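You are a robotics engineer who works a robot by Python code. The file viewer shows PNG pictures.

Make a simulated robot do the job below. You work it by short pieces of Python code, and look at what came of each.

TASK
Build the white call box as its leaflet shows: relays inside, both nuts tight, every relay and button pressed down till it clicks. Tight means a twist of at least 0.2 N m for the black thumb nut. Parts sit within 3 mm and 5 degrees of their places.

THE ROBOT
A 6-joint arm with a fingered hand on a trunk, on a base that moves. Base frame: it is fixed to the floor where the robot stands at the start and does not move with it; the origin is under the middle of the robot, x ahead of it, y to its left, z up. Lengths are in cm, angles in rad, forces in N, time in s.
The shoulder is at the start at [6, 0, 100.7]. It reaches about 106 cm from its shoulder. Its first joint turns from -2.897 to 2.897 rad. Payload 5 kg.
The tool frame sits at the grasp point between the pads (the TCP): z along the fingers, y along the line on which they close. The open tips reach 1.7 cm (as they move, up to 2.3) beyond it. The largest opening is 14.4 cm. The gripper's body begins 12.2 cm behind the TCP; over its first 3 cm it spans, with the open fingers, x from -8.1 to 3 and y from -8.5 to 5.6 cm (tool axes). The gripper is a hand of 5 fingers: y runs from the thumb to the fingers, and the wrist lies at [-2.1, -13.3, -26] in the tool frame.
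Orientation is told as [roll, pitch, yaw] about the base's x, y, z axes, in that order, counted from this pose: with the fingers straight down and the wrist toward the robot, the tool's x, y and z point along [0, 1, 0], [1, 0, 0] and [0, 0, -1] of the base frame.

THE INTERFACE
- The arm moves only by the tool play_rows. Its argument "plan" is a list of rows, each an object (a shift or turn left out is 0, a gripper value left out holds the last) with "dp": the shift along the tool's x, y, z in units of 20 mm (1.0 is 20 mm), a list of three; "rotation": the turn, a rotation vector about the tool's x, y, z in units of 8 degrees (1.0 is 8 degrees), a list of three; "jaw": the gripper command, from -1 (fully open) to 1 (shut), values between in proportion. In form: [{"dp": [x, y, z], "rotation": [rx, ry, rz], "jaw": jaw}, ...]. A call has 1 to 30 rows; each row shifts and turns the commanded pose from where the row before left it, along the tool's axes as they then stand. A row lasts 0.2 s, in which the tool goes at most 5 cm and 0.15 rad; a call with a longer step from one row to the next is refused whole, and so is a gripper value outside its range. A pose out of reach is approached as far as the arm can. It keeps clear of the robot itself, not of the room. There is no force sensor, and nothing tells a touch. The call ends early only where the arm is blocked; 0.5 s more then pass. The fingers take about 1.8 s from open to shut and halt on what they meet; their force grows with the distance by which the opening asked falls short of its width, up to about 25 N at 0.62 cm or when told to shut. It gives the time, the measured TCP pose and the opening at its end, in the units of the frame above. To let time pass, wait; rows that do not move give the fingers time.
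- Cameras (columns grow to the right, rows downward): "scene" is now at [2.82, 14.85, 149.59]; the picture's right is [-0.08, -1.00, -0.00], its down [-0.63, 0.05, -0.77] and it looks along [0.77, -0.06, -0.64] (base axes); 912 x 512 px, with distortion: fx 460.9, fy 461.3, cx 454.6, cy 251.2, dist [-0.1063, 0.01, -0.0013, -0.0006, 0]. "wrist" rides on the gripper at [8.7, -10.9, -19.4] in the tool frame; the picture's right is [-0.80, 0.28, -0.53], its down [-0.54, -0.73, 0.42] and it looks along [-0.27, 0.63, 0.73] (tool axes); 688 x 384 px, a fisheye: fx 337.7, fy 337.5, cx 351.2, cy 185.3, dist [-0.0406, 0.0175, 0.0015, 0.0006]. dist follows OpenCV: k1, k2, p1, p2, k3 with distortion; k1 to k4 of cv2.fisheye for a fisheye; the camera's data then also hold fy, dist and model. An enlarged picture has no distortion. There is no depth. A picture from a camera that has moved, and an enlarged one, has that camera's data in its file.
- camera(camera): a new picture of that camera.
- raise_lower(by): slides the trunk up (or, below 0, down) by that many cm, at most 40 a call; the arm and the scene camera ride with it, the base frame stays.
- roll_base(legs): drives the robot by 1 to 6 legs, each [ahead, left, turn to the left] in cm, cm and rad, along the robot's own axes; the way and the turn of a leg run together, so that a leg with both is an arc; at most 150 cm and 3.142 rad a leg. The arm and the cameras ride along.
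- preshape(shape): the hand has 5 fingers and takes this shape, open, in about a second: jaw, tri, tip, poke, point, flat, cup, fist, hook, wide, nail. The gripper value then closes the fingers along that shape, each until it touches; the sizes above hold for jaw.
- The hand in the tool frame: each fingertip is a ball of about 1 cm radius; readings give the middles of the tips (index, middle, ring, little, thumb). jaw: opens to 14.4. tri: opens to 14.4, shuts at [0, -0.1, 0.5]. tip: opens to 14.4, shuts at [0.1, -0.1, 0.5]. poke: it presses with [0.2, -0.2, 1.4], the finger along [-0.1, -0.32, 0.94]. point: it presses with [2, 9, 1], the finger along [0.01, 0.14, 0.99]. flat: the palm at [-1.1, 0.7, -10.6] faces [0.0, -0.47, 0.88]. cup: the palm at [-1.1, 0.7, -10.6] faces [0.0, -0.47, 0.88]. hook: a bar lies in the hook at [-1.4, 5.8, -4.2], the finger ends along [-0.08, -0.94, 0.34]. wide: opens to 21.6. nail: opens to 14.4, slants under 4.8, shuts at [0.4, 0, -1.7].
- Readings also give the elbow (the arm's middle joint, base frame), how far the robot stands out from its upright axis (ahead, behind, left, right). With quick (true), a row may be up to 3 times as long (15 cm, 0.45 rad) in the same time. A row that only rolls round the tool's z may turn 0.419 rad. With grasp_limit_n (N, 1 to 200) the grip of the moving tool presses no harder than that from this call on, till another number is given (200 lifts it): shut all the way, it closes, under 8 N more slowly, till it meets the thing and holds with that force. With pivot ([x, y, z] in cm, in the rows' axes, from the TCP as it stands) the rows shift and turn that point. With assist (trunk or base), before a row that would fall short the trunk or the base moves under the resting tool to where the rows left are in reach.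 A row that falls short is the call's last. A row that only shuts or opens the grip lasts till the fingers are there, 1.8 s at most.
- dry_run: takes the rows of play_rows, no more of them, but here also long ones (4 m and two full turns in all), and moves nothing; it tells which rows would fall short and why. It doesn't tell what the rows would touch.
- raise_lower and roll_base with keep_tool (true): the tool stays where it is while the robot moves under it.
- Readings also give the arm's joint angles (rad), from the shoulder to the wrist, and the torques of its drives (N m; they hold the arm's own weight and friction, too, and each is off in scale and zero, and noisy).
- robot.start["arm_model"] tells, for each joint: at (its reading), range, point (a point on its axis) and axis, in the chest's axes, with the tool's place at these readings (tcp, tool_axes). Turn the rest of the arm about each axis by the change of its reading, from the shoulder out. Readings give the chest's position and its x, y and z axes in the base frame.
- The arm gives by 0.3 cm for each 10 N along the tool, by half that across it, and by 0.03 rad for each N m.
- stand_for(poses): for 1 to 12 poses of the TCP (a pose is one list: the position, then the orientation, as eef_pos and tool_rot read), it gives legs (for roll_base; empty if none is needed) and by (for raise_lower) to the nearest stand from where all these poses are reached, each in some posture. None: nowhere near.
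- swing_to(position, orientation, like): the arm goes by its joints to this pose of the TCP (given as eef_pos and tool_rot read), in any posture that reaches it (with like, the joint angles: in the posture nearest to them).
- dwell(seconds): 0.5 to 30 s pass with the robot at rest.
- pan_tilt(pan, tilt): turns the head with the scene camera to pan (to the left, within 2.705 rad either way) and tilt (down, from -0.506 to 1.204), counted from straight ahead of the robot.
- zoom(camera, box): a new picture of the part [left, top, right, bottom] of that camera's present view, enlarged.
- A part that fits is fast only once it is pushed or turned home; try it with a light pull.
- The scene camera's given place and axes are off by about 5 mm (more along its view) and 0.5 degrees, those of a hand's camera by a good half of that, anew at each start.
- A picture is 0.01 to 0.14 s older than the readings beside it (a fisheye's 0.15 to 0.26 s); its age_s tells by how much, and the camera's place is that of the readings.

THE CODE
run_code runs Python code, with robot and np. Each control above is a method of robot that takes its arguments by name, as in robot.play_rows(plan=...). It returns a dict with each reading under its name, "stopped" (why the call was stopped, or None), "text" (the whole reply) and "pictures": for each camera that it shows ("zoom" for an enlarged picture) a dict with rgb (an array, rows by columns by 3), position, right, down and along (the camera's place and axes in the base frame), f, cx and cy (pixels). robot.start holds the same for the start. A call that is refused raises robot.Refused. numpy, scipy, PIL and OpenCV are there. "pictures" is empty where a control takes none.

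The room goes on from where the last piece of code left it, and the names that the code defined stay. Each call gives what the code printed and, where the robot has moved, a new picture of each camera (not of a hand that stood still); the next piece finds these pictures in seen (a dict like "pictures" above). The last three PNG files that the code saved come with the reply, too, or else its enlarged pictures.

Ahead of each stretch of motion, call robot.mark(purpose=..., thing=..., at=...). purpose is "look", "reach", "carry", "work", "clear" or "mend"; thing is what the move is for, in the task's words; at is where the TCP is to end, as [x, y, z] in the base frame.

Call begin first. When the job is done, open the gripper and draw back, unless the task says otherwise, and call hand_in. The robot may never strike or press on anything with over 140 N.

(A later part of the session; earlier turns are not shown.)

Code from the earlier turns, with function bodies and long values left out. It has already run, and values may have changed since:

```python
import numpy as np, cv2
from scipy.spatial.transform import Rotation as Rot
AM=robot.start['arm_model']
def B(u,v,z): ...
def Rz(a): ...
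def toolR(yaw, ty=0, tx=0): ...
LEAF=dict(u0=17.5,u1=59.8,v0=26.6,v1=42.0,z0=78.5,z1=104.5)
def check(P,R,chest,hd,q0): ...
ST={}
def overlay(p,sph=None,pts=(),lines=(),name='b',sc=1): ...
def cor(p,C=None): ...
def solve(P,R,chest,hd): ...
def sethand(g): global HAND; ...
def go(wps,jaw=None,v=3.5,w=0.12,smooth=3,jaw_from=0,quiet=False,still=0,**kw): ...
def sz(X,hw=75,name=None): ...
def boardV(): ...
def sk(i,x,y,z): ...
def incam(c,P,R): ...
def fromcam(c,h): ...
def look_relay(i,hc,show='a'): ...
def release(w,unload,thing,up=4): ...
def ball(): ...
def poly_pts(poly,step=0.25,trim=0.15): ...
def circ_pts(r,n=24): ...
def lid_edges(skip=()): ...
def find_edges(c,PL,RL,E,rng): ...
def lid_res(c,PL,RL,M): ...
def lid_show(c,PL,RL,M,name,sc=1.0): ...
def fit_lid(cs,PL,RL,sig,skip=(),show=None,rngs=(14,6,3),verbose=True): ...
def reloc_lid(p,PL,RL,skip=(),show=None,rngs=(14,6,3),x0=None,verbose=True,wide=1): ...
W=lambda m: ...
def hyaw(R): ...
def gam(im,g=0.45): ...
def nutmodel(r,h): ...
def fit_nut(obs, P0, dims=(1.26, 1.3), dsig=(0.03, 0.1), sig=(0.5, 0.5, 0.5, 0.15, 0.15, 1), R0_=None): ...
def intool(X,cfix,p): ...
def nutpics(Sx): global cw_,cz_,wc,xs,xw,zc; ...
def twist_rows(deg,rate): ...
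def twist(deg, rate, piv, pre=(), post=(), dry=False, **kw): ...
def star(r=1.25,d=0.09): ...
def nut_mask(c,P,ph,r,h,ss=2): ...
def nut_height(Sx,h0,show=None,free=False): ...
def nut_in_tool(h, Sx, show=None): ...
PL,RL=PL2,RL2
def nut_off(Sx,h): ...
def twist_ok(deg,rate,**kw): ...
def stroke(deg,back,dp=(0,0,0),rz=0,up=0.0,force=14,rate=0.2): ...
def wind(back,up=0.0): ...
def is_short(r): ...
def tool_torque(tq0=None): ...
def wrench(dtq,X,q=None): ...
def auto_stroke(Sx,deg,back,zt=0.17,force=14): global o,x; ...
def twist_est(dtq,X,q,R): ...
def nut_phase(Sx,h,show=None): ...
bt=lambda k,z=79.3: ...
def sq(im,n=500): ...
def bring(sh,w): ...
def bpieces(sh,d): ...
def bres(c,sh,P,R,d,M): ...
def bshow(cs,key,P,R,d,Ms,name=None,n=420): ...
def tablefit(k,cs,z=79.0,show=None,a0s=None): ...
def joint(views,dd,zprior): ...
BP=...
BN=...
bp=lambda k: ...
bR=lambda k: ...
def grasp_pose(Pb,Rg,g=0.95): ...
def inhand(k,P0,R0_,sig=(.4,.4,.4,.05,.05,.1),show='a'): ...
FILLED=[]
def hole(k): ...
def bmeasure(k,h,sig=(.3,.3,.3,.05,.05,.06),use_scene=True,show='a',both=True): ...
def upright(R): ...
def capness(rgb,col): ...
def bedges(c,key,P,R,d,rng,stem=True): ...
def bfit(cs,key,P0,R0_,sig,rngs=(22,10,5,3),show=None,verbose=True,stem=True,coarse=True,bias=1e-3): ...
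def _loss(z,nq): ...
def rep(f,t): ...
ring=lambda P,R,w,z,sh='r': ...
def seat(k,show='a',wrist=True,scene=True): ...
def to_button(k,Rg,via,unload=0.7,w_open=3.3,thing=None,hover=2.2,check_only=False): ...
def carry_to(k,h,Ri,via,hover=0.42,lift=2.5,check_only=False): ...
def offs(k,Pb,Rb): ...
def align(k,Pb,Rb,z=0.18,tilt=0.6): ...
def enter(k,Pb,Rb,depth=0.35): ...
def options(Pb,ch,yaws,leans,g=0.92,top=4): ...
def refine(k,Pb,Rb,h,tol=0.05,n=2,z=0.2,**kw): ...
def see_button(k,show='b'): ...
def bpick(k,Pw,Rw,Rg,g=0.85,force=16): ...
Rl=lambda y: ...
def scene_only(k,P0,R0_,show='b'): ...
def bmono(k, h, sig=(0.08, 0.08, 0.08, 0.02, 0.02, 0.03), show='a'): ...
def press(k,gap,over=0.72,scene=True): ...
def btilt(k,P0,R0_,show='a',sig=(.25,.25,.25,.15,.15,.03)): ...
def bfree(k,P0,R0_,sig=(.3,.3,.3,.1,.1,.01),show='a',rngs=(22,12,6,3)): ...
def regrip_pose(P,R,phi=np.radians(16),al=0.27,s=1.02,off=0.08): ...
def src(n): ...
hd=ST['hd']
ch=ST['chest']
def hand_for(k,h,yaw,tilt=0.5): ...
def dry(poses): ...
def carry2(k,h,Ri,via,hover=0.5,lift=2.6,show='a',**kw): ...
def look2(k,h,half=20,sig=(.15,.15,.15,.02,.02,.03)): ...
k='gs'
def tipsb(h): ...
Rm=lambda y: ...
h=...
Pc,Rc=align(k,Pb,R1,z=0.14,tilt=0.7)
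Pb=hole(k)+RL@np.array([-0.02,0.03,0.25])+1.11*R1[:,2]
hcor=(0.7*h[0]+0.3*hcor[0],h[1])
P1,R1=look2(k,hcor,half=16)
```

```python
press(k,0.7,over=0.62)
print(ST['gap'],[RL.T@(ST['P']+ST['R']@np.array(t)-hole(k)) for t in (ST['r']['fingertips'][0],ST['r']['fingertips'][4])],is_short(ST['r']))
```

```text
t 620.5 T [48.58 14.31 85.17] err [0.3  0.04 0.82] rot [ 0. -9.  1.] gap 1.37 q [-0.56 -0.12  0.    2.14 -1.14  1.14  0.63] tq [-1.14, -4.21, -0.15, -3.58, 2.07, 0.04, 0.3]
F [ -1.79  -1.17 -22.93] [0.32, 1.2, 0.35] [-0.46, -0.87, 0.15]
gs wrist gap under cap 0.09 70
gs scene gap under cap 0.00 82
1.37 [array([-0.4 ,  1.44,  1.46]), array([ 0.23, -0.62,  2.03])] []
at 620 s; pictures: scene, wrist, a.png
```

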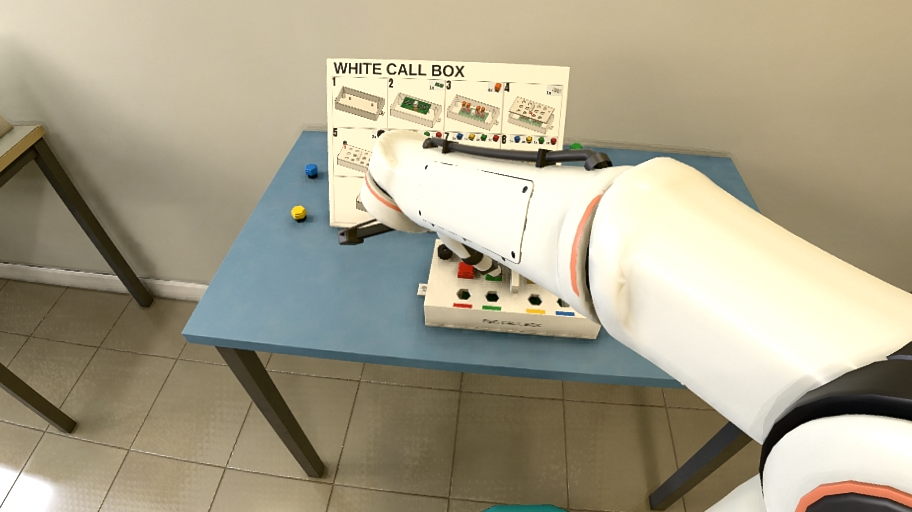

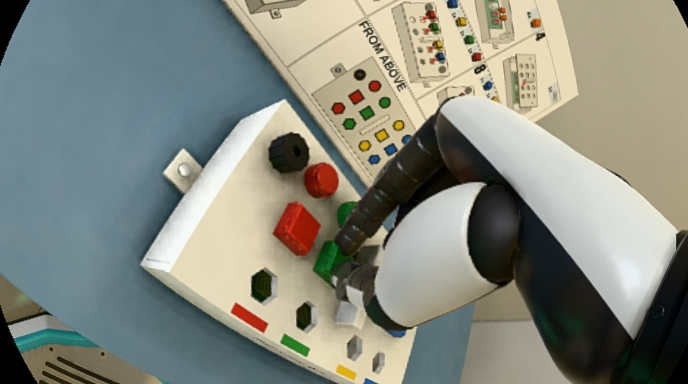

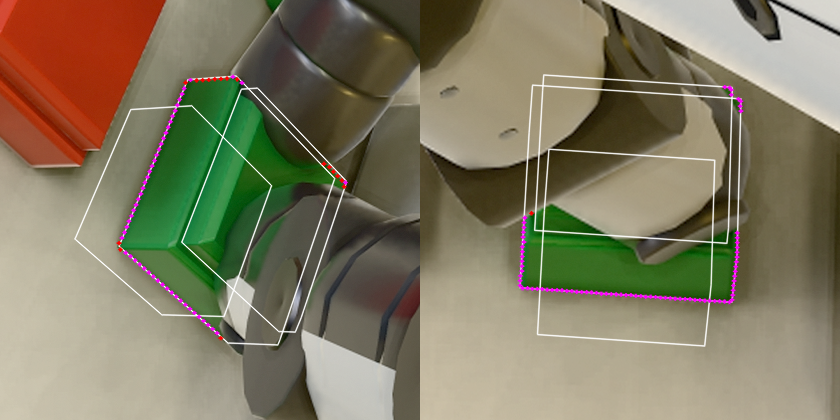

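```python
FILLED.append(('s',1))
BP['yh']=(11.1,29.03,21.5);BP['bh']=(9.0,42.85,-11.0)
sethand(4.0)
def opts(Pb,ch,hd_,yaws,leans,g=0.9):
    for yaw in yaws:
        for l in leans:
            R=toolR(np.radians(yaw),l);P=grasp_pose(Pb,R,g)
            q=solve(P,R,ch,hd_)
            if q is None: print('    yaw %d lean %.2f  -'%(yaw,l));continue
            c=check(P,R,ch,hd_,q);print('    yaw %d lean %.2f leaf %.1f %s wall %.1f %s'%(yaw,l,*c['leaf'],*c['wall']),c['q'],c['m'])
print('rh');opts(bp('rh'),ch,hd,[45,105],[0,-0.2])
print('gh');opts(bp('gh'),ch,hd,[41,101],[-0.2,-0.35,-0.5,-0.65,-0.8])
print('yh');opts(bp('yh'),ch,hd,[21.5,81.5],[0,-0.15,-0.3,-0.45])
print('bh');opts(bp('bh'),ch,hd,[49,109],[-0.15,-0.3,-0.45,-0.6])
for kk,ys_ in (('rh',[60,120]),('gh',[0,60]),('yh',[-60,0,120]),('bh',[60,120])):
    print(kk,'insert');opts(hole(kk),ch,hd,ys_,[0,-0.25,-0.5])
```

```text
rh
    yaw 45 lean 0.00 leaf 0.7 hand15 wall 28.2 hand8 [ 0.35  0.2   0.    1.87  0.48  1.01 -1.76] 0.7
    yaw 45 lean -0.20 leaf 0.8 hand14 wall 29.8 hand18 [ 0.29  0.09  0.    2.01  0.56  0.75 -1.77] 0.55
    yaw 105 lean 0.00 leaf -0.2 hand18 wall 26.0 wrist [ 0.32  0.57  0.    1.34 -0.05  1.91 -2.77] 0.23
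    yaw 105 lean -0.20 leaf 1.8 hand18 wall 30.9 hand5 [ 0.36  0.44  0.    1.55  0.14  1.69 -2.87] 0.13
gh
    yaw 41 lean -0.20 leaf 2.0 cam wall -0.7 hand8 [ 0.22  1.1   0.    0.45  0.07  1.23 -1.35] 0.42
    yaw 41 lean -0.35 leaf -0.0 cam wall 0.2 hand18 [ 0.18  0.9   0.    0.82  0.12  0.89 -1.33] 0.78
    yaw 41 lean -0.50 leaf -1.7 cam wall 1.1 hand18 [ 0.14  0.79  0.    1.03  0.11  0.63 -1.27] 1.0
    yaw 41 lean -0.65 leaf -1.3 cam wall 2.0 hand18 [ 0.1   0.72  0.    1.2   0.01  0.39 -1.14] 1.16
    yaw 41 lean -0.80 leaf -2.6 hand3 wall 2.7 hand13 [ 0.07  0.68  0.    1.33 -0.43  0.19 -0.67] 1.24
    yaw 101 lean -0.20  -
    yaw 101 lean -0.35  -
    yaw 101 lean -0.50  -
    yaw 101 lean -0.65  -
    yaw 101 lean -0.80 leaf 11.9 hand4 wall 4.5 hand12 [ 0.36  1.04  0.    0.71  0.59  1.45 -3.01] -0.01
yh
    yaw 21 lean 0.00 leaf -0.3 hand8 wall 27.1 hand8 [-0.68  0.63  0.    1.24 -0.58  0.81  0.41] 1.21
    yaw 21 lean -0.15 leaf 0.9 hand18 wall 27.8 hand8 [-0.73  0.69  0.    1.15 -0.79  0.96  0.42] 1.12
    yaw 21 lean -0.30 leaf 2.2 hand18 wall 28.4 hand8 [-0.79  0.76  0.    1.05 -0.96  1.11  0.39] 1.02
    yaw 21 lean -0.45 leaf 3.6 hand18 wall 28.9 hand17 [-0.84  0.84  0.    0.94 -1.12  1.27  0.33] 0.91
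    yaw 81 lean 0.00 leaf 1.2 hand5 wall 25.4 hand8 [-0.49  0.81  0.    0.94  0.24  1.17 -1.37] 0.91
    yaw 81 lean -0.15 leaf 1.7 hand11 wall 27.1 hand8 [-0.53  0.7   0.    1.13  0.25  0.94 -1.35] 1.09
    yaw 81 lean -0.30 leaf 1.8 hand12 wall 28.4 hand18 [-0.57  0.62  0.    1.28  0.24  0.72 -1.31] 1.25
    yaw 81 lean -0.45 leaf 1.8 hand12 wall 29.8 hand18 [-0.62  0.55  0.    1.42  0.18  0.5  -1.22] 1.15
bh
    yaw 49 lean -0.15  -
    yaw 49 lean -0.30  -
    yaw 49 lean -0.45 leaf 4.5 hand5 wall 15.1 hand18 [-0.64  1.17  0.    0.36 -0.64  1.07 -0.45] 0.33
    yaw 49 lean -0.60 leaf 5.5 hand10 wall 16.2 hand18 [-0.69  1.11  0.    0.52 -0.84  0.98 -0.3 ] 0.48
    yaw 109 lean -0.15  -
    yaw 109 lean -0.30  -
    yaw 109 lean -0.45  -
    yaw 109 lean -0.60 leaf -1.9 hand2 wall 18.0 hand21 [-0.43  1.02  0.    0.67  0.43  1.03 -2.16] 0.64
rh insert
    yaw 60 lean 0.00 leaf 15.0 hand18 wall 44.5 hand8 [-0.08 -0.25  0.    2.25  0.43  0.96 -1.53] 0.32
    yaw 60 lean -0.25 leaf 16.5 hand13 wall 46.8 hand18 [-0.22 -0.39  0.    2.37  0.32  0.67 -1.32] 0.19
    yaw 60 lean -0.50 leaf 16.5 hand13 wall 48.8 hand18 [-0.41 -0.5   0.    2.5  -0.15  0.41 -0.77] 0.07
    yaw 120 lean 0.00 leaf 16.3 hand21 wall 39.7 wrist [-0.07  0.13  0.    1.85  0.07  1.74 -2.63] 0.37
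    yaw 120 lean -0.25 leaf 16.5 hand12 wall 45.5 wrist [-0.02 -0.03  0.    2.05  0.27  1.54 -2.78] 0.22
    yaw 120 lean -0.50 leaf 16.5 hand12 wall 50.4 hand21 [ 0.05 -0.17  0.    2.24  0.48  1.39 -3.02] -0.02
gh insert
    yaw 0 lean 0.00 leaf 15.1 hand13 wall 46.7 hand15 [-0.35 -0.44  0.    2.4  -0.64  0.74  0.55] 0.16
    yaw 0 lean -0.25 leaf 15.1 hand13 wall 46.7 hand15 [-0.55 -0.33  0.    2.32 -1.02  1.01  0.71] 0.24
    yaw 0 lean -0.50 leaf 14.8 hand15 wall 46.7 hand15 [-0.69 -0.18  0.    2.24 -1.26  1.28  0.71] 0.32
    yaw 60 lean 0.00 leaf 15.0 hand18 wall 44.5 hand8 [ 0.05 -0.26  0.    2.26  0.43  1.05 -1.67] 0.31
    yaw 60 lean -0.25 leaf 16.5 hand13 wall 46.8 hand18 [-0.08 -0.43  0.    2.4   0.39  0.76 -1.53] 0.17
    yaw 60 lean -0.50 leaf 16.5 hand13 wall 48.8 hand18 [-0.25 -0.56  0.    2.54  0.14  0.45 -1.18] 0.03
yh insert
    yaw -60 lean 0.00 leaf 16.3 hand13 wall 48.2 hand6 [-0.45 -0.22  0.    2.22 -1.12  1.48  1.43] 0.35
    yaw -60 lean -0.25 leaf 15.8 hand15 wall 45.3 cam [-0.45 -0.03  0.    2.04 -1.17  1.72  1.18] 0.53
    yaw -60 lean -0.50 leaf 14.6 hand6 wall 41.9 cam [-0.45  0.16  0.    1.87 -1.28  1.97  0.91] 0.7
    yaw 0 lean 0.00 leaf 15.0 hand13 wall 46.7 hand15 [-0.13 -0.51  0.    2.45 -0.42  0.68  0.2 ] 0.12
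    yaw 0 lean -0.25 leaf 15.0 hand13 wall 46.7 hand15 [-0.36 -0.44  0.    2.4  -0.92  0.9   0.54] 0.16
    yaw 0 lean -0.50 leaf 14.7 hand15 wall 46.7 hand15 [-0.55 -0.31  0.    2.35 -1.24  1.16  0.64] 0.21
    yaw 120 lean 0.00 leaf 16.2 hand21 wall 39.7 wrist [ 0.15  0.12  0.    1.87 -0.08  1.89 -2.87] 0.13
    yaw 120 lean -0.25 leaf 16.4 hand12 wall 45.4 wrist [ 0.24 -0.03  0.    2.04  0.11  1.73 -3.04] -0.04
    yaw 120 lean -0.50 leaf 16.5 hand12 wall 50.3 hand21 [ 0.35 -0.14  0.    2.21  0.3   1.64  2.99] 0.01
bh insert
    yaw 60 lean 0.00 leaf 14.9 hand18 wall 44.4 hand8 [ 0.36 -0.22  0.    2.22  0.37  1.27 -2.  ] 0.34
    yaw 60 lean -0.25 leaf 16.5 hand13 wall 46.7 hand18 [ 0.3  -0.42  0.    2.39  0.46  1.01 -2.01] 0.18
    yaw 60 lean -0.50 leaf 16.5 hand13 wall 48.7 hand18 [ 0.21 -0.61  0.    2.56  0.56  0.73 -2.02] 0.0
    yaw 120 lean 0.00 leaf 16.2 hand21 wall 39.6 wrist [ 0.24  0.13  0.    1.85 -0.14  1.95 -2.97] 0.03
    yaw 120 lean -0.25 leaf 16.6 hand12 wall 45.4 wrist [ 0.34 -0.    0.    2.01  0.05  1.8   3.13] -0.13
    yaw 120 lean -0.50 leaf 16.6 hand12 wall 50.3 hand21 [ 0.46 -0.1   0.    2.17  0.22  1.72  2.88] 0.12
at 620 s; pictures: none, as the robot has not moved
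```

```python
k='rh';Rg=toolR(np.radians(105.1),-0.17)
via=[(B(53,15,89.8),toolR(np.radians(28),-0.33),3.0),(B(62,21,88.6),toolR(np.radians(88),-0.2),3.6)]
to_button(k,Rg,via,unload=1.3,check_only=True)
Pg=grasp_pose(bp(k),Rg,0.9);print(check(Pg,Rg,ch,hd,solve(Pg,Rg,ch,hd)))
Ri=toolR(np.radians(120),-0.17)
dry([(ST['cP']+[0,0,4],ST['cR'])]+[(p,r_) for p,r_,_ in via]+[(Pg+[0,0,4],Rg),(Pg,Rg),(Pg+[0,0,4],Rg),(B(62,21,88.8),Rg),(hole(k)+[0,0,5.5],Ri),(hole(k)+[0,0,0.7],Ri)])
print(AM['range'])
```

```text
{'e': np.float64(0.0), 'm': np.float64(0.16), 'q5': np.float64(0.67), 'dq': np.float64(0.38), 'leaf': (np.float64(2.6), 'hand18'), 'wall': (np.float64(30.3), 'wrist'), 'q': array([ 0.35,  0.44,  0.  ,  1.49,  0.08,  1.77, -2.85]), 'n': 22}
{'q': array([ 0.36,  0.45,  0.  ,  1.52,  0.11,  1.72, -2.86]), 'e': np.float64(0.0), 'm': np.float64(0.15), 'leaf': (np.float64(1.5), 'hand18'), 'wall': (np.float64(30.3), 'wrist')}
every row is in reach
fingertips at the last pose, as now bent (base frame): [[60.4, -35.5, 83.3], [61.8, -36.6, 91.2], [63.4, -35.2, 92.7], [64.4, -34.2, 93.8], [62.4, -36.3, 83.7]]
[[-2.86234, 2.86234], [-1.46608, 2.05949], [0.0, 0.0], [0.03491, 2.56563], [-2.86234, 2.86234], [-2.86234, 2.86234], [-3.00197, 3.00197]]
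at 620 s; pictures: scene, wrist
```

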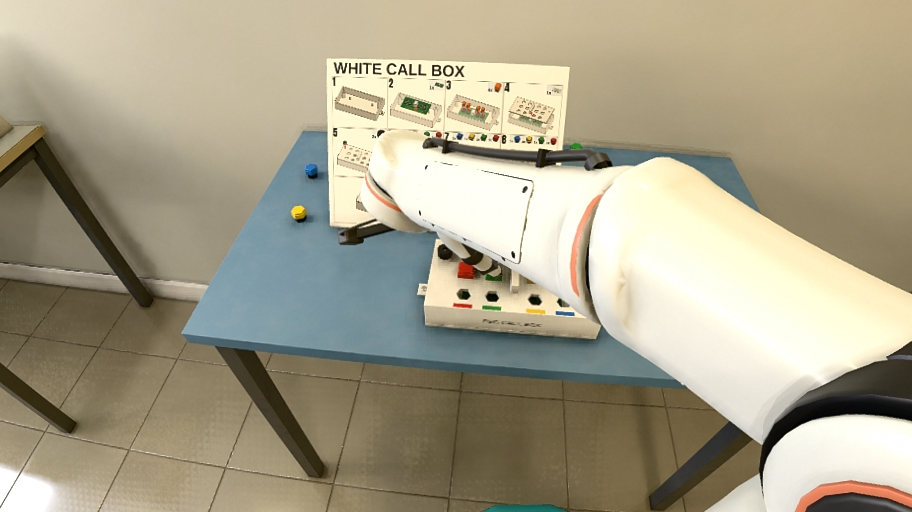

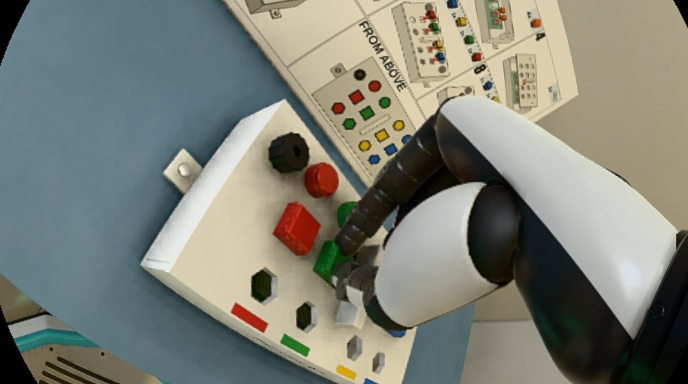

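```python
to_button(k,Rg,via,unload=1.3,w_open=2.2,thing=BN['gs'])
Pw,Rw=see_button(k)
z=sz(bp(k)+[0,0,5],70,'a')
```

```text
{'e': np.float64(0.0), 'm': np.float64(0.15), 'q5': np.float64(0.67), 'leaf': (np.float64(2.6), 'hand18'), 'wall': (np.float64(30.3), 'wrist'), 'n': 21}
t 627.1 T [64.7  26.36 82.69] err [-0.02 -0.12 -0.18] rot [-3.  2.  3.] gap 3.97 q [ 0.36  0.43  0.    1.49  0.08  1.77 -2.85] tq [-0.01, -25.17, -0.28, -12.28, 2.11, 1.93, 0.01]
[]
rh at [64.38 26.27 79.12] ang [ -0.     0.   -15.02] [(114, 140, 0.47)] sd [0.01 0.02 0.03] [0.  0.  0.3] bias [0.]
   yaw -15.02344783206786 vs -14.9
at 627 s; pictures: scene, wrist, b.png, a.png
```

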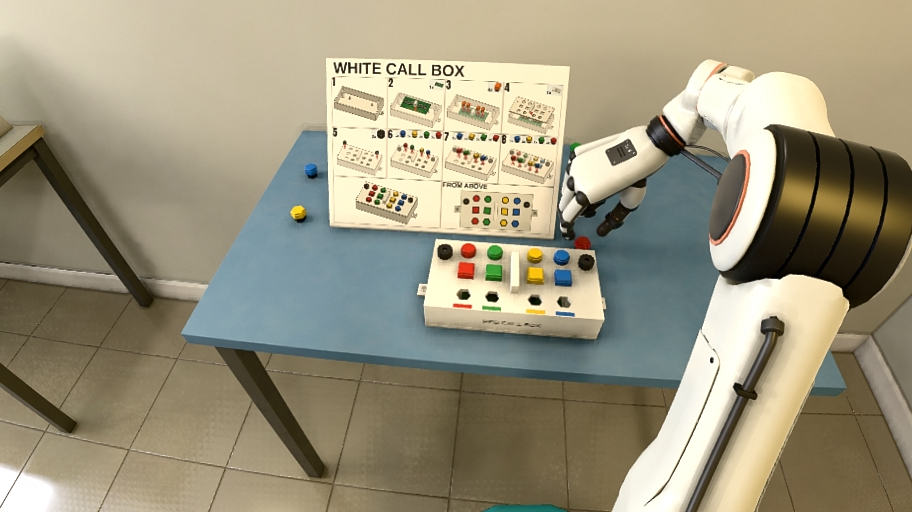

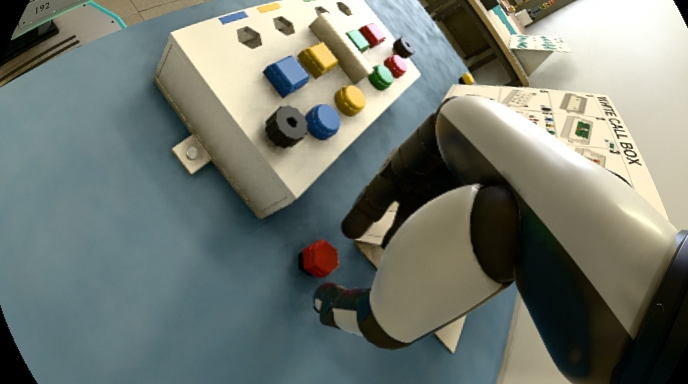

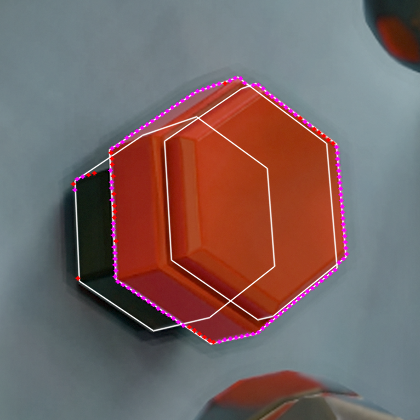

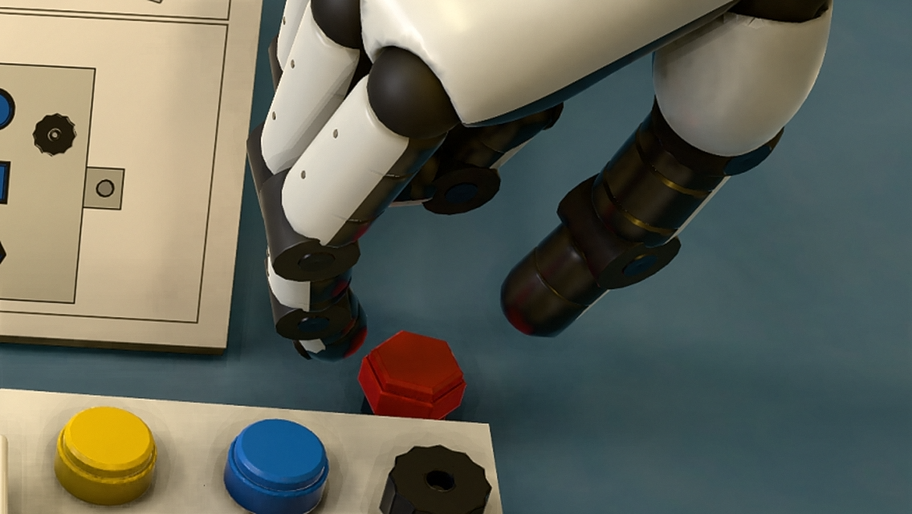

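```python
bpick(k,Pw,Rw,Rg,g=0.88,force=16)
hb_=inhand(k,Pw,Rw)
print(ST['r']['fingertips'][0],ST['r']['fingertips'][4])
def tipsb(h):
    up=h[1][:,2];y=np.array([0,1.,0]);y=y-up*(y@up);y/=np.linalg.norm(y);x=np.cross(y,up)
    return [np.round(np.array([x,y,up])@(np.array(t)-h[0]),2) for t in (ST['r']['fingertips'][0],ST['r']['fingertips'][4])]
print('tips about the button',tipsb(hb_))
```

```text
before closing, off by [ 0.05 -0.16  0.06] z -0.07
grip gap 2.19 tips [0.05, 1.78, 0.52] [-0.07, -2.28, 0.43] None
t 629.9 T [64.45 26.33 80.65] err [ 0.13  0.07 -0.04] rot [-0. -5.  4.] gap 2.19 q [ 0.36  0.44  0.    1.53  0.11  1.71 -2.85] tq [0.18, -24.8, -0.16, -12.17, 2.01, 2.0, -0.03]
rh at [64.76 26.38 79.17] ang [ -1.06   1.2  -14.53] [(66, 104, 0.5)] sd [0.01 0.04 0.04] [0.6 0.6 0.5] bias [-0.]
in tool [ 0.29 -0.3   1.45]
[0.05, 1.78, 0.52] [-0.07, -2.28, 0.43]
tips about the button [array([0.06, 2.11, 0.9 ]), array([ 0.16, -1.94,  1.13])]
at 630 s; pictures: scene, wrist, a.png
```

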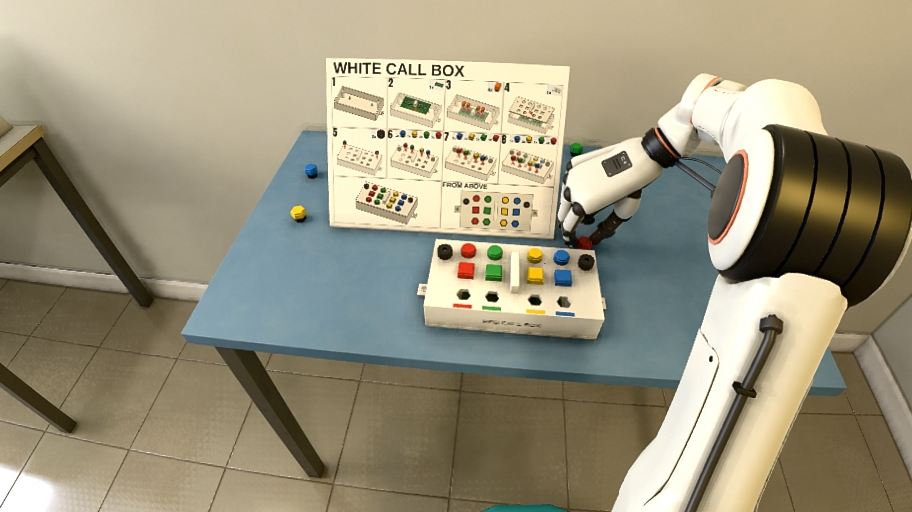

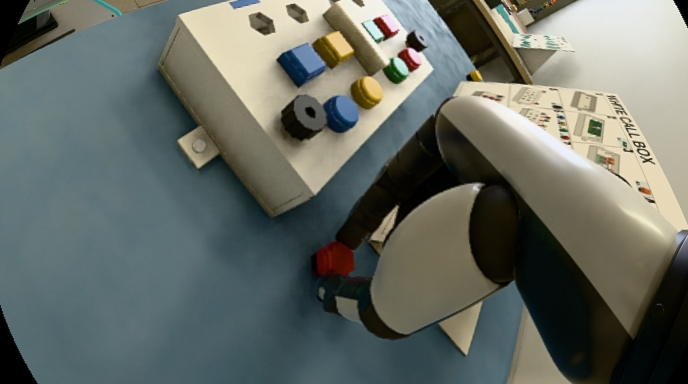

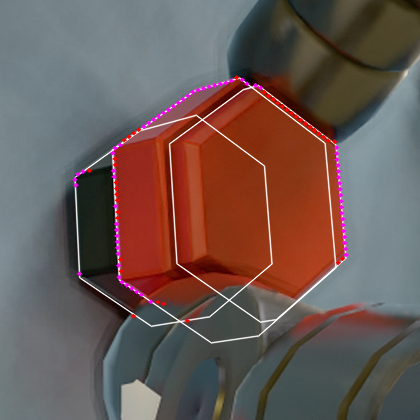

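```python
hb_=(np.array([0.25,-0.12,1.55]),hb_[1])
Ri=hand_for(k,hb_,120,tilt=0.4)
Rm=lambda y:Rz(np.radians(y-hyaw(Ri)))@Ri
Pb,Rb,h=carry2(k,hb_,Ri,[(B(64.3,25.4,88.3),None,2.6),(B(59,18,89.3),Rm(106),3.2),(B(48,10.8,89.0),Ri,3.4)])
```

```text
hand yaw 120.1 corr 0.1
{'e': np.float64(0.0), 'm': np.float64(0.15), 'q5': np.float64(1.62), 'leaf': (np.float64(1.9), 'hand18'), 'wall': (np.float64(30.6), 'wrist'), 'n': 17}
t 634.1 T [44.42  9.66 86.26] err [ 0.    0.02 -0.14] rot [ 5. -5.  2.] gap 2.15 q [-0.04 -0.01  0.    1.96  0.18  1.62 -2.7 ] tq [0.21, -16.03, -0.24, -12.79, 2.13, 1.76, -0.02]
[]
reloc_lid wrist [ 0.   -0.02  0.23] [ 0.5 -1.8 -2.2] inl 109 / 127 med 0.29
rh at [44.47  9.81 84.77] ang [-3.42  1.09  2.1 ] [(101, 127, 0.36)] sd [0.   0.02 0.03] [0.3 0.5 0.4] bias [0.]
   wrist stem end vs hole [-0.1   0.01  0.44] tilt/yaw [-3.4  1.1  1.8]
reloc_lid scene [-0.02  0.03  0.  ] [ 0.4 -0.1  0.5] inl 130 / 163 med 0.3
rh at [44.49  9.82 84.79] ang [-1.87  0.99  1.28] [(87, 126, 0.61), (61, 130, 1.34)] sd [0.   0.01 0.01] [0.4 0.4 0.4] bias [0. 0.]
   both  stem end vs hole [-0.08  0.04  0.45] tilt/yaw [-1.9  0.9  1. ]
[ 0.19 -0.27  1.3 ] [ 0.25 -0.12  1.55] 2.15 [0.09, 1.75, 0.5] [0.03, -2.18, 0.38]
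at 634 s; pictures: scene, wrist, a.png
```

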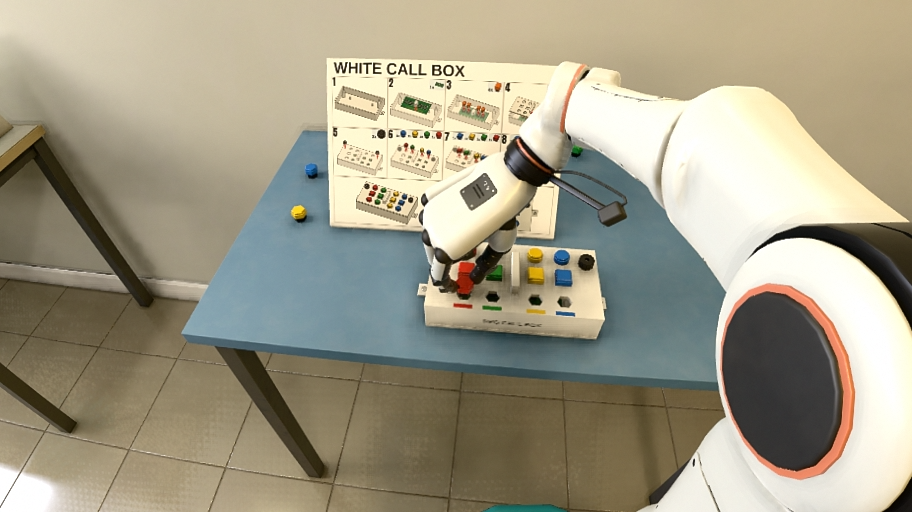

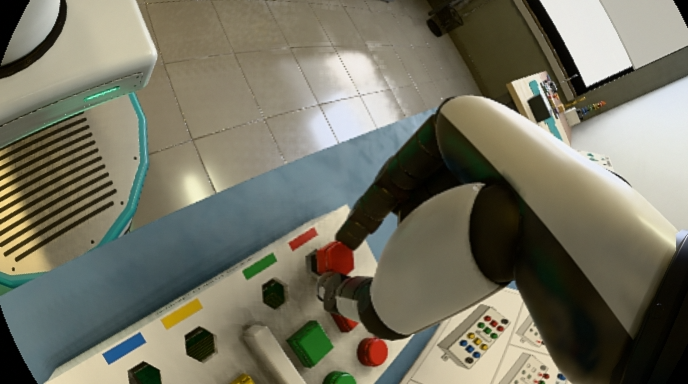

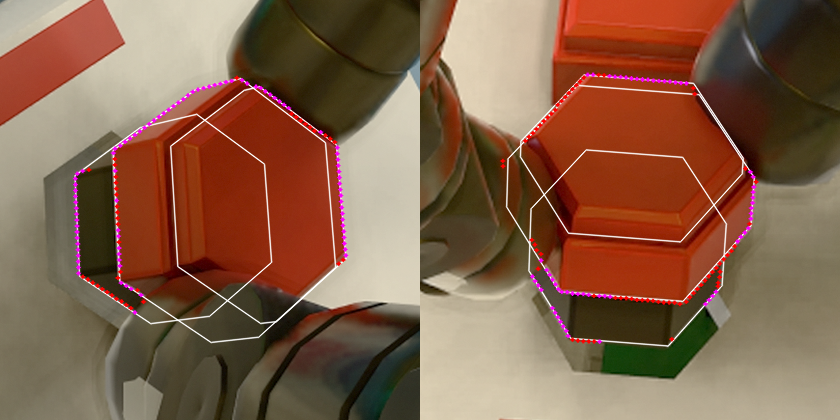

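```python
Pc,Rc=align(k,Pb,Rb,z=0.18,tilt=0.9)
go([(Pc,Rc,0.3)],still=3,smooth=1)
Pb,Rb,h=bmeasure(k,(0.5*(h[0]+hb_[0]),h[1]),show='b')
o=offs(k,Pb,Rb);a=Rot.from_matrix(RL.T@Rb).as_euler('xyz',degrees=True);ya=(a[2]+30)%60-30
if np.hypot(o[0],o[1])<0.09 and abs(ya)<1.8:
    tq0=np.array(ST['r']['joint torques'])
    enter(k,Pb,Rb,depth=0.45)
    print(ST['r']['fingertips'][0],ST['r']['fingertips'][4])
    Pb2,Rb2,h2=bmeasure(k,h)
```

```text
t 635.2 T [44.4   9.65 86.19] err [0.08 0.12 0.07] rot [ 2. -8.  1.] gap 2.15 q [-0.06 -0.04  0.    2.    0.2   1.56 -2.67] tq [0.24, -14.75, -0.33, -13.09, 2.06, 1.71, -0.03]
reloc_lid wrist [ 0.07 -0.    0.16] [-2.8  0.5 -6. ] inl 106 / 125 med 0.29
rh at [44.55  9.66 84.51] ang [-1.5   0.4  -0.04] [(97, 127, 0.47)] sd [0.   0.02 0.03] [0.3 0.5 0.5] bias [-0.]
   wrist stem end vs hole [-0.01 -0.1   0.18] tilt/yaw [-1.5  0.3 -0.3]
reloc_lid scene [-0.03  0.03 -0.01] [ 0.5 -0.2  0.6] inl 135 / 159 med 0.28
rh at [44.57  9.66 84.53] ang [ 0.89  0.83 -1.61] [(73, 127, 0.97), (78, 125, 0.91)] sd [0.   0.01 0.01] [0.4 0.4 0.4] bias [-0.  0.]
   both  stem end vs hole [ 0.01 -0.06  0.2 ] tilt/yaw [ 0.9  0.8 -1.9]
at 635 s; pictures: scene, wrist, b.png
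```

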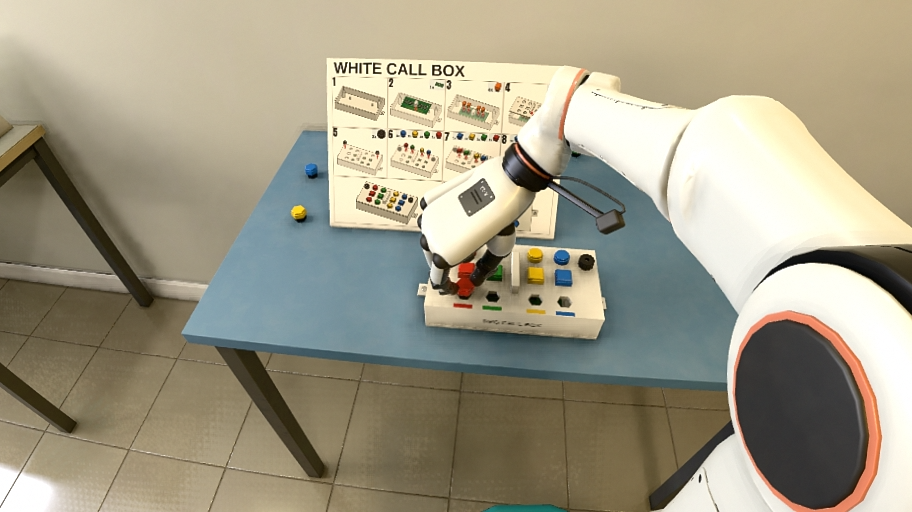

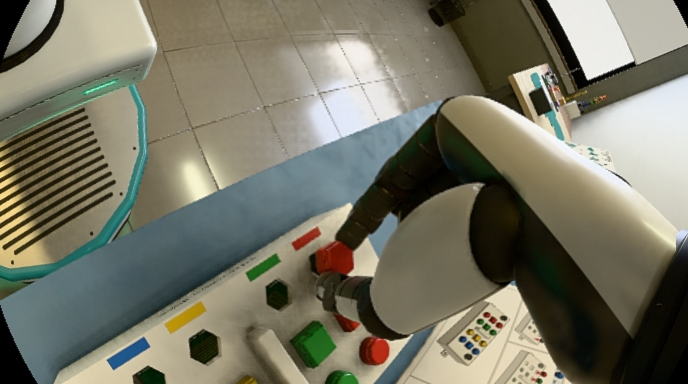

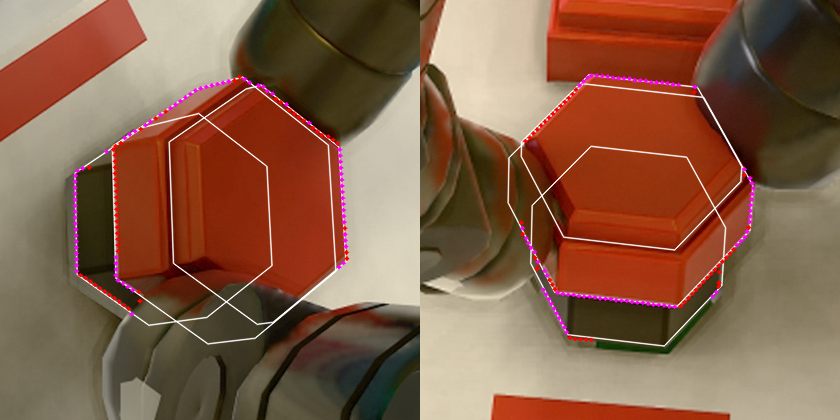

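```python
tq0=np.array(ST['r']['joint torques'])
enter(k,Pb,Rb,depth=0.45)
print(ST['r']['fingertips'][0],ST['r']['fingertips'][4])
Pb2,Rb2,h2=bmeasure(k,h)
```

```text
t 636.9 T [44.49  9.74 85.51] err [0.15 0.04 0.04] rot [ 2. -8.  1.] gap 1.95 q [-0.06 -0.03  0.    2.01  0.21  1.54 -2.68] tq [-0.01, -15.57, -0.2, -12.69, 2.17, 1.75, -0.02]
dtq [-0.25 -0.82  0.13  0.4   0.11  0.04  0.01] F [-0.15 -3.5   0.02]
[0.04, 1.82, 0.58] [0.14, -2.27, 0.32]
reloc_lid wrist [ 0.01 -0.04  0.15] [-0.1 -0.4 -0.7] inl 97 / 120 med 0.32
rh at [44.47  9.74 83.77] ang [-1.25  0.82  0.07] [(77, 98, 0.39)] sd [0.01 0.08 0.08] [1.1 1.  0.7] bias [-0.]
   wrist stem end vs hole [-0.1  -0.03 -0.57] tilt/yaw [-1.3  0.7 -0.2]
reloc_lid scene [-0.02  0.02 -0.01] [ 0.4 -0.2  0.3] inl 132 / 152 med 0.29
rh at [44.51  9.73 83.81] ang [ 1.36  1.85 -0.68] [(81, 99, 0.45), (62, 111, 0.83)] sd [0.   0.01 0.01] [0.4 0.6 0.4] bias [-0.  0.]
   both  stem end vs hole [-0.08  0.02 -0.53] tilt/yaw [ 1.3  1.8 -0.9]
at 637 s; pictures: scene, wrist, a.png
```

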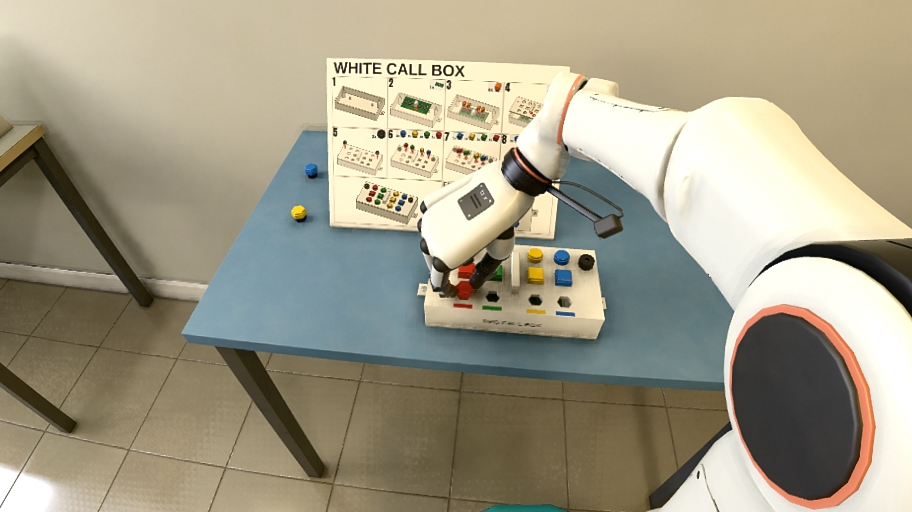

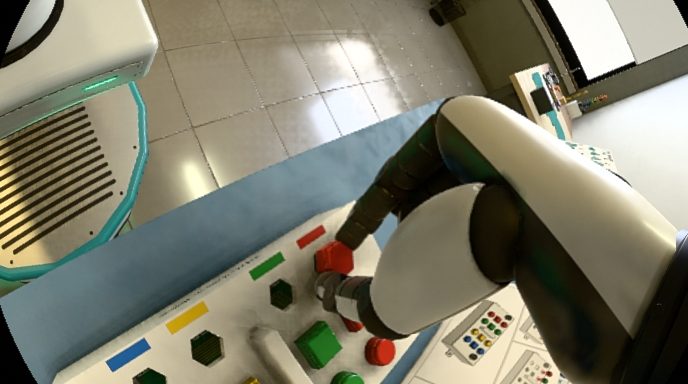

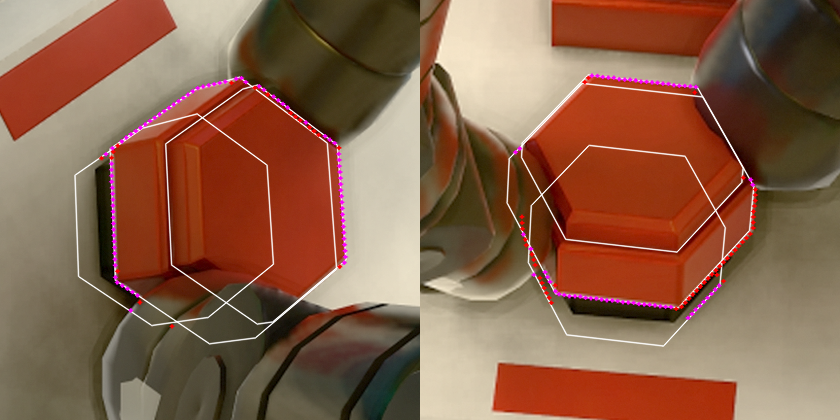

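```python
press(k,0.58,over=0.68)
print(ST['gap'],[RL.T@(ST['P']+ST['R']@np.array(t)-hole(k)) for t in (ST['r']['fingertips'][0],ST['r']['fingertips'][4])],is_short(ST['r']))
```

```text
t 638.9 T [44.31  9.81 85.16] err [0.15 0.23 0.95] rot [ 11. -10.  -4.] gap 1.56 q [-0.06 -0.03  0.    2.01  0.22  1.52 -2.68] tq [0.61, -6.28, -0.16, -3.1, -1.47, 0.04, 0.04]
F [  2.66  -5.69 -22.58] [0.07, 1.27, 0.52] [-0.04, -1.9, 0.4]
rh wrist gap under cap 0.00 82
rh scene gap under cap -0.01 97
1.56 [array([-1.35, -0.49,  1.36]), array([1.38, 1.1 , 1.63])] []
at 639 s; pictures: scene, wrist, a.png
```

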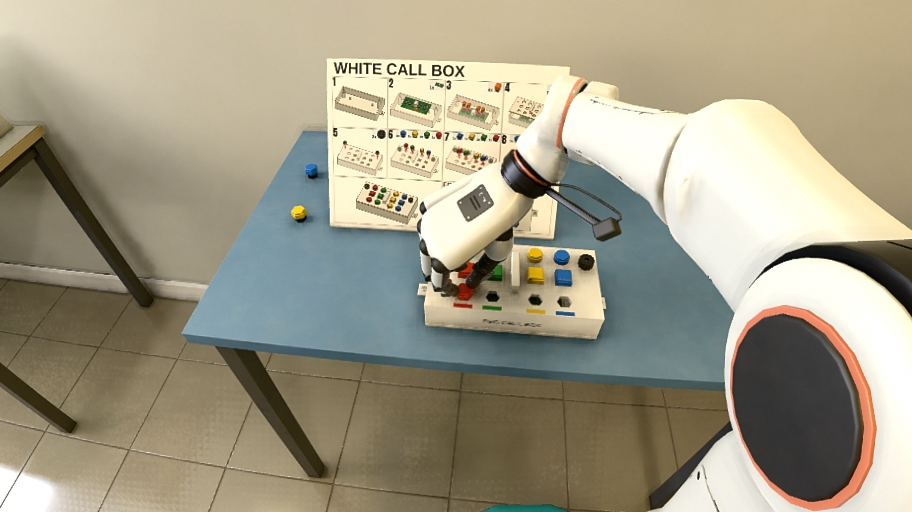

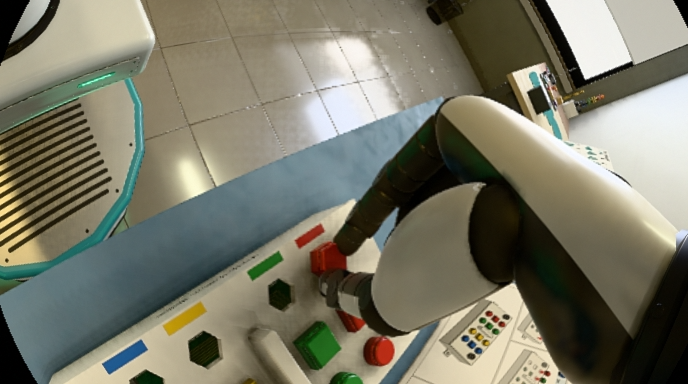

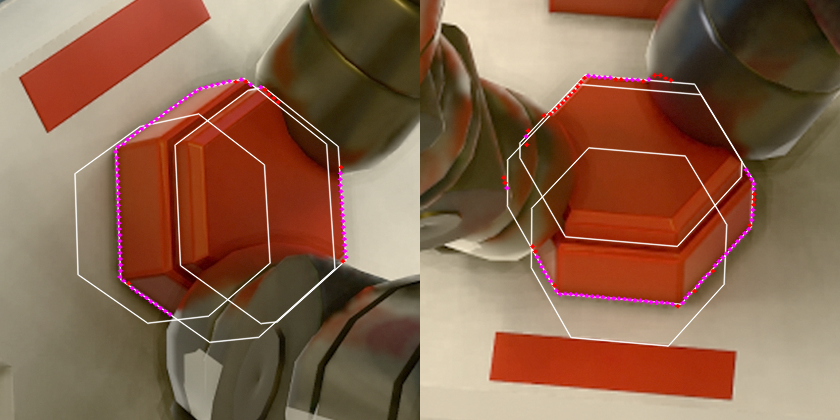

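```python
FILLED.append(('h',0))
k='yh';Rg=toolR(np.radians(81.5),-0.1)
via=[(B(39,11,89.2),toolR(np.radians(113),-0.16),3.0),(B(20,17,88),toolR(np.radians(92),-0.12),3.8),(B(11.3,24,86),Rg,3.5)]
to_button(k,Rg,via,unload=1.3,check_only=True)
Pg=grasp_pose(bp(k),Rg,0.9);print(check(Pg,Rg,ch,hd,solve(Pg,Rg,ch,hd)))
Ri=toolR(np.radians(121),-0.1)
opts(hole(k),ch,hd,[117,120,123],[-0.05,-0.1,-0.15])
dry([(ST['cP']+[0,0,4],ST['cR'])]+[(p,r_) for p,r_,_ in via]+[(Pg+[0,0,4],Rg),(Pg,Rg),(Pg+[0,0,4],Rg),(B(20,17,88.8),Rg),(hole(k)+[0,0,5.8],Ri),(hole(k)+[0,0,0.7],Ri)])
# the leaflet's left edge, measured anew
z=sz(B(17.5,33,89),70,'a')
L=LEAF;overlay(cor(z),lines=[[B(L['u0'],L['v0'],L['z0']),B(L['u0'],L['v1'],L['z1'])],[B(L['u0'],L['v0'],L['z0']),B(40,L['v0'],L['z0'])]],name='a');
```

```text
{'e': np.float64(0.0), 'm': np.float64(0.32), 'q5': np.float64(1.03), 'dq': np.float64(0.14), 'leaf': (np.float64(2.1), 'hand12'), 'wall': (np.float64(26.5), 'hand8'), 'q': array([-0.52,  0.73,  0.  ,  1.03,  0.21,  1.07, -1.35]), 'n': 19}
{'q': array([-0.52,  0.74,  0.  ,  1.07,  0.25,  1.02, -1.36]), 'e': np.float64(0.0), 'm': np.float64(1.03), 'leaf': (np.float64(1.6), 'hand11'), 'wall': (np.float64(26.5), 'hand8')}
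    yaw 117 lean -0.05 leaf 16.5 hand12 wall 41.4 wrist [ 0.18  0.07  0.    1.92 -0.01  1.82 -2.85] 0.15
    yaw 117 lean -0.10 leaf 16.5 hand12 wall 42.6 wrist [ 0.19  0.04  0.    1.96  0.03  1.78 -2.88] 0.12
    yaw 117 lean -0.15 leaf 16.5 hand12 wall 43.8 wrist [ 0.21  0.01  0.    1.99  0.07  1.75 -2.92] 0.08
    yaw 120 lean -0.05 leaf 16.4 hand12 wall 40.8 wrist [ 0.17  0.09  0.    1.9  -0.04  1.85 -2.9 ] 0.1
    yaw 120 lean -0.10 leaf 16.4 hand12 wall 42.0 wrist [ 0.19  0.06  0.    1.94 -0.    1.82 -2.93] 0.07
    yaw 120 lean -0.15 leaf 16.4 hand12 wall 43.1 wrist [ 0.2   0.03  0.    1.97  0.04  1.78 -2.97] 0.04
    yaw 123 lean -0.05 leaf 16.2 hand12 wall 40.2 wrist [ 0.16  0.1   0.    1.89 -0.07  1.88 -2.95] 0.05
    yaw 123 lean -0.10 leaf 16.3 hand12 wall 41.4 wrist [ 0.18  0.07  0.    1.92 -0.03  1.85 -2.98] 0.02
    yaw 123 lean -0.15 leaf 16.3 hand12 wall 42.5 wrist [ 0.2   0.04  0.    1.95  0.01  1.82 -3.01] -0.01
every row is in reach
fingertips at the last pose, as now bent (base frame): [[64.4, -45.2, 83.3], [66.1, -45.9, 90.9], [67.8, -44.5, 92.3], [68.9, -43.2, 93.3], [67.0, -47.0, 83.4]]
at 639 s; pictures: scene, wrist, a.png
```

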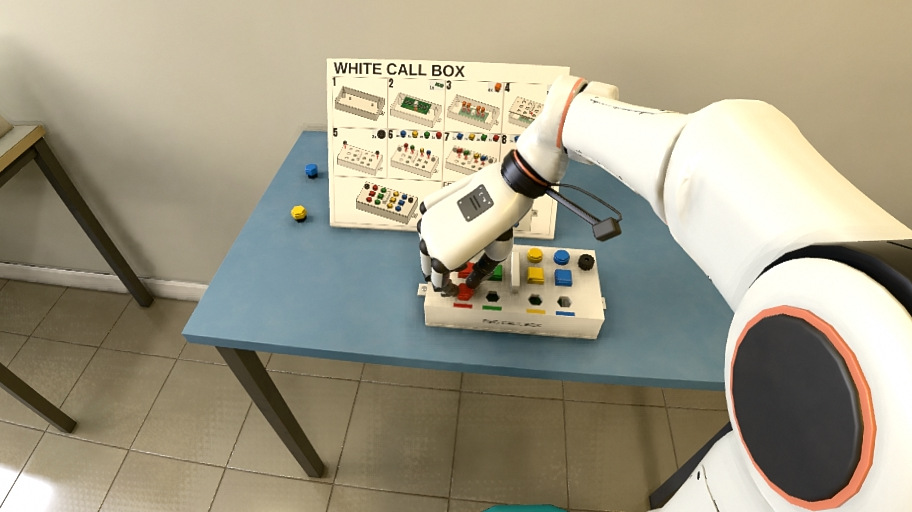

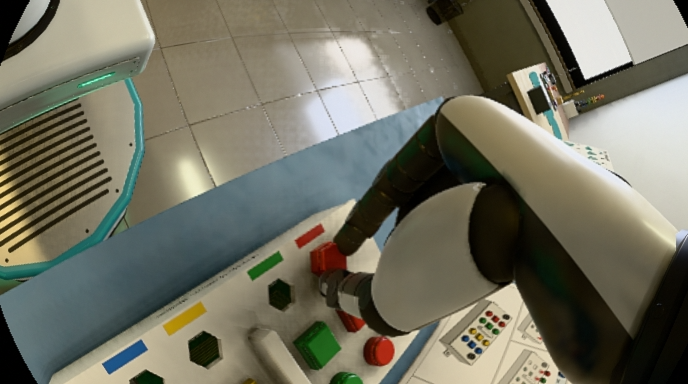

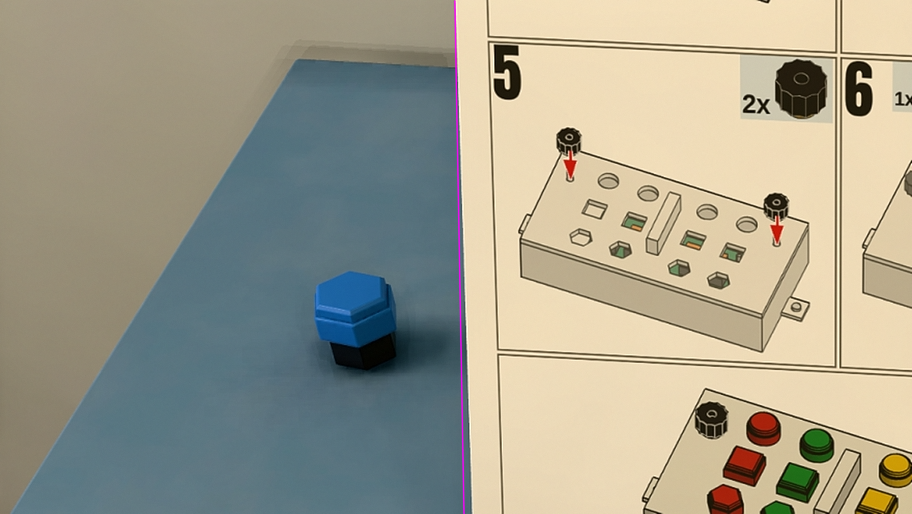

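```python
Rg=toolR(np.radians(80.5),-0.09);via[-1]=(via[-1][0],Rg,3.5)
to_button(k,Rg,via,unload=1.3,w_open=2.4,thing=BN['rh'])
Pw,Rw=see_button(k)
z=sz(B(15,31,90),80,'a')
```

```text
{'e': np.float64(0.0), 'm': np.float64(0.33), 'q5': np.float64(1.03), 'leaf': (np.float64(2.2), 'hand12'), 'wall': (np.float64(26.4), 'hand8'), 'n': 18}
t 645.4 T [11.08 29.03 82.88] err [0.02 0.07 0.  ] rot [-5. -2.  3.] gap 4.1 q [-0.52  0.72  0.    1.03  0.21  1.07 -1.32] tq [0.18, -33.04, -0.32, -15.45, 1.41, -0.53, 0.01]
[]
yh at [11.95 28.09 80.79] ang [ 0.    0.   21.53] [(53, 65, 0.18)] sd [0.03 0.05 0.08] [0.  0.  0.4] bias [0.]
   yaw 21.53384395343376 vs 21.5
at 645 s; pictures: scene, wrist, b.png, a.png
```

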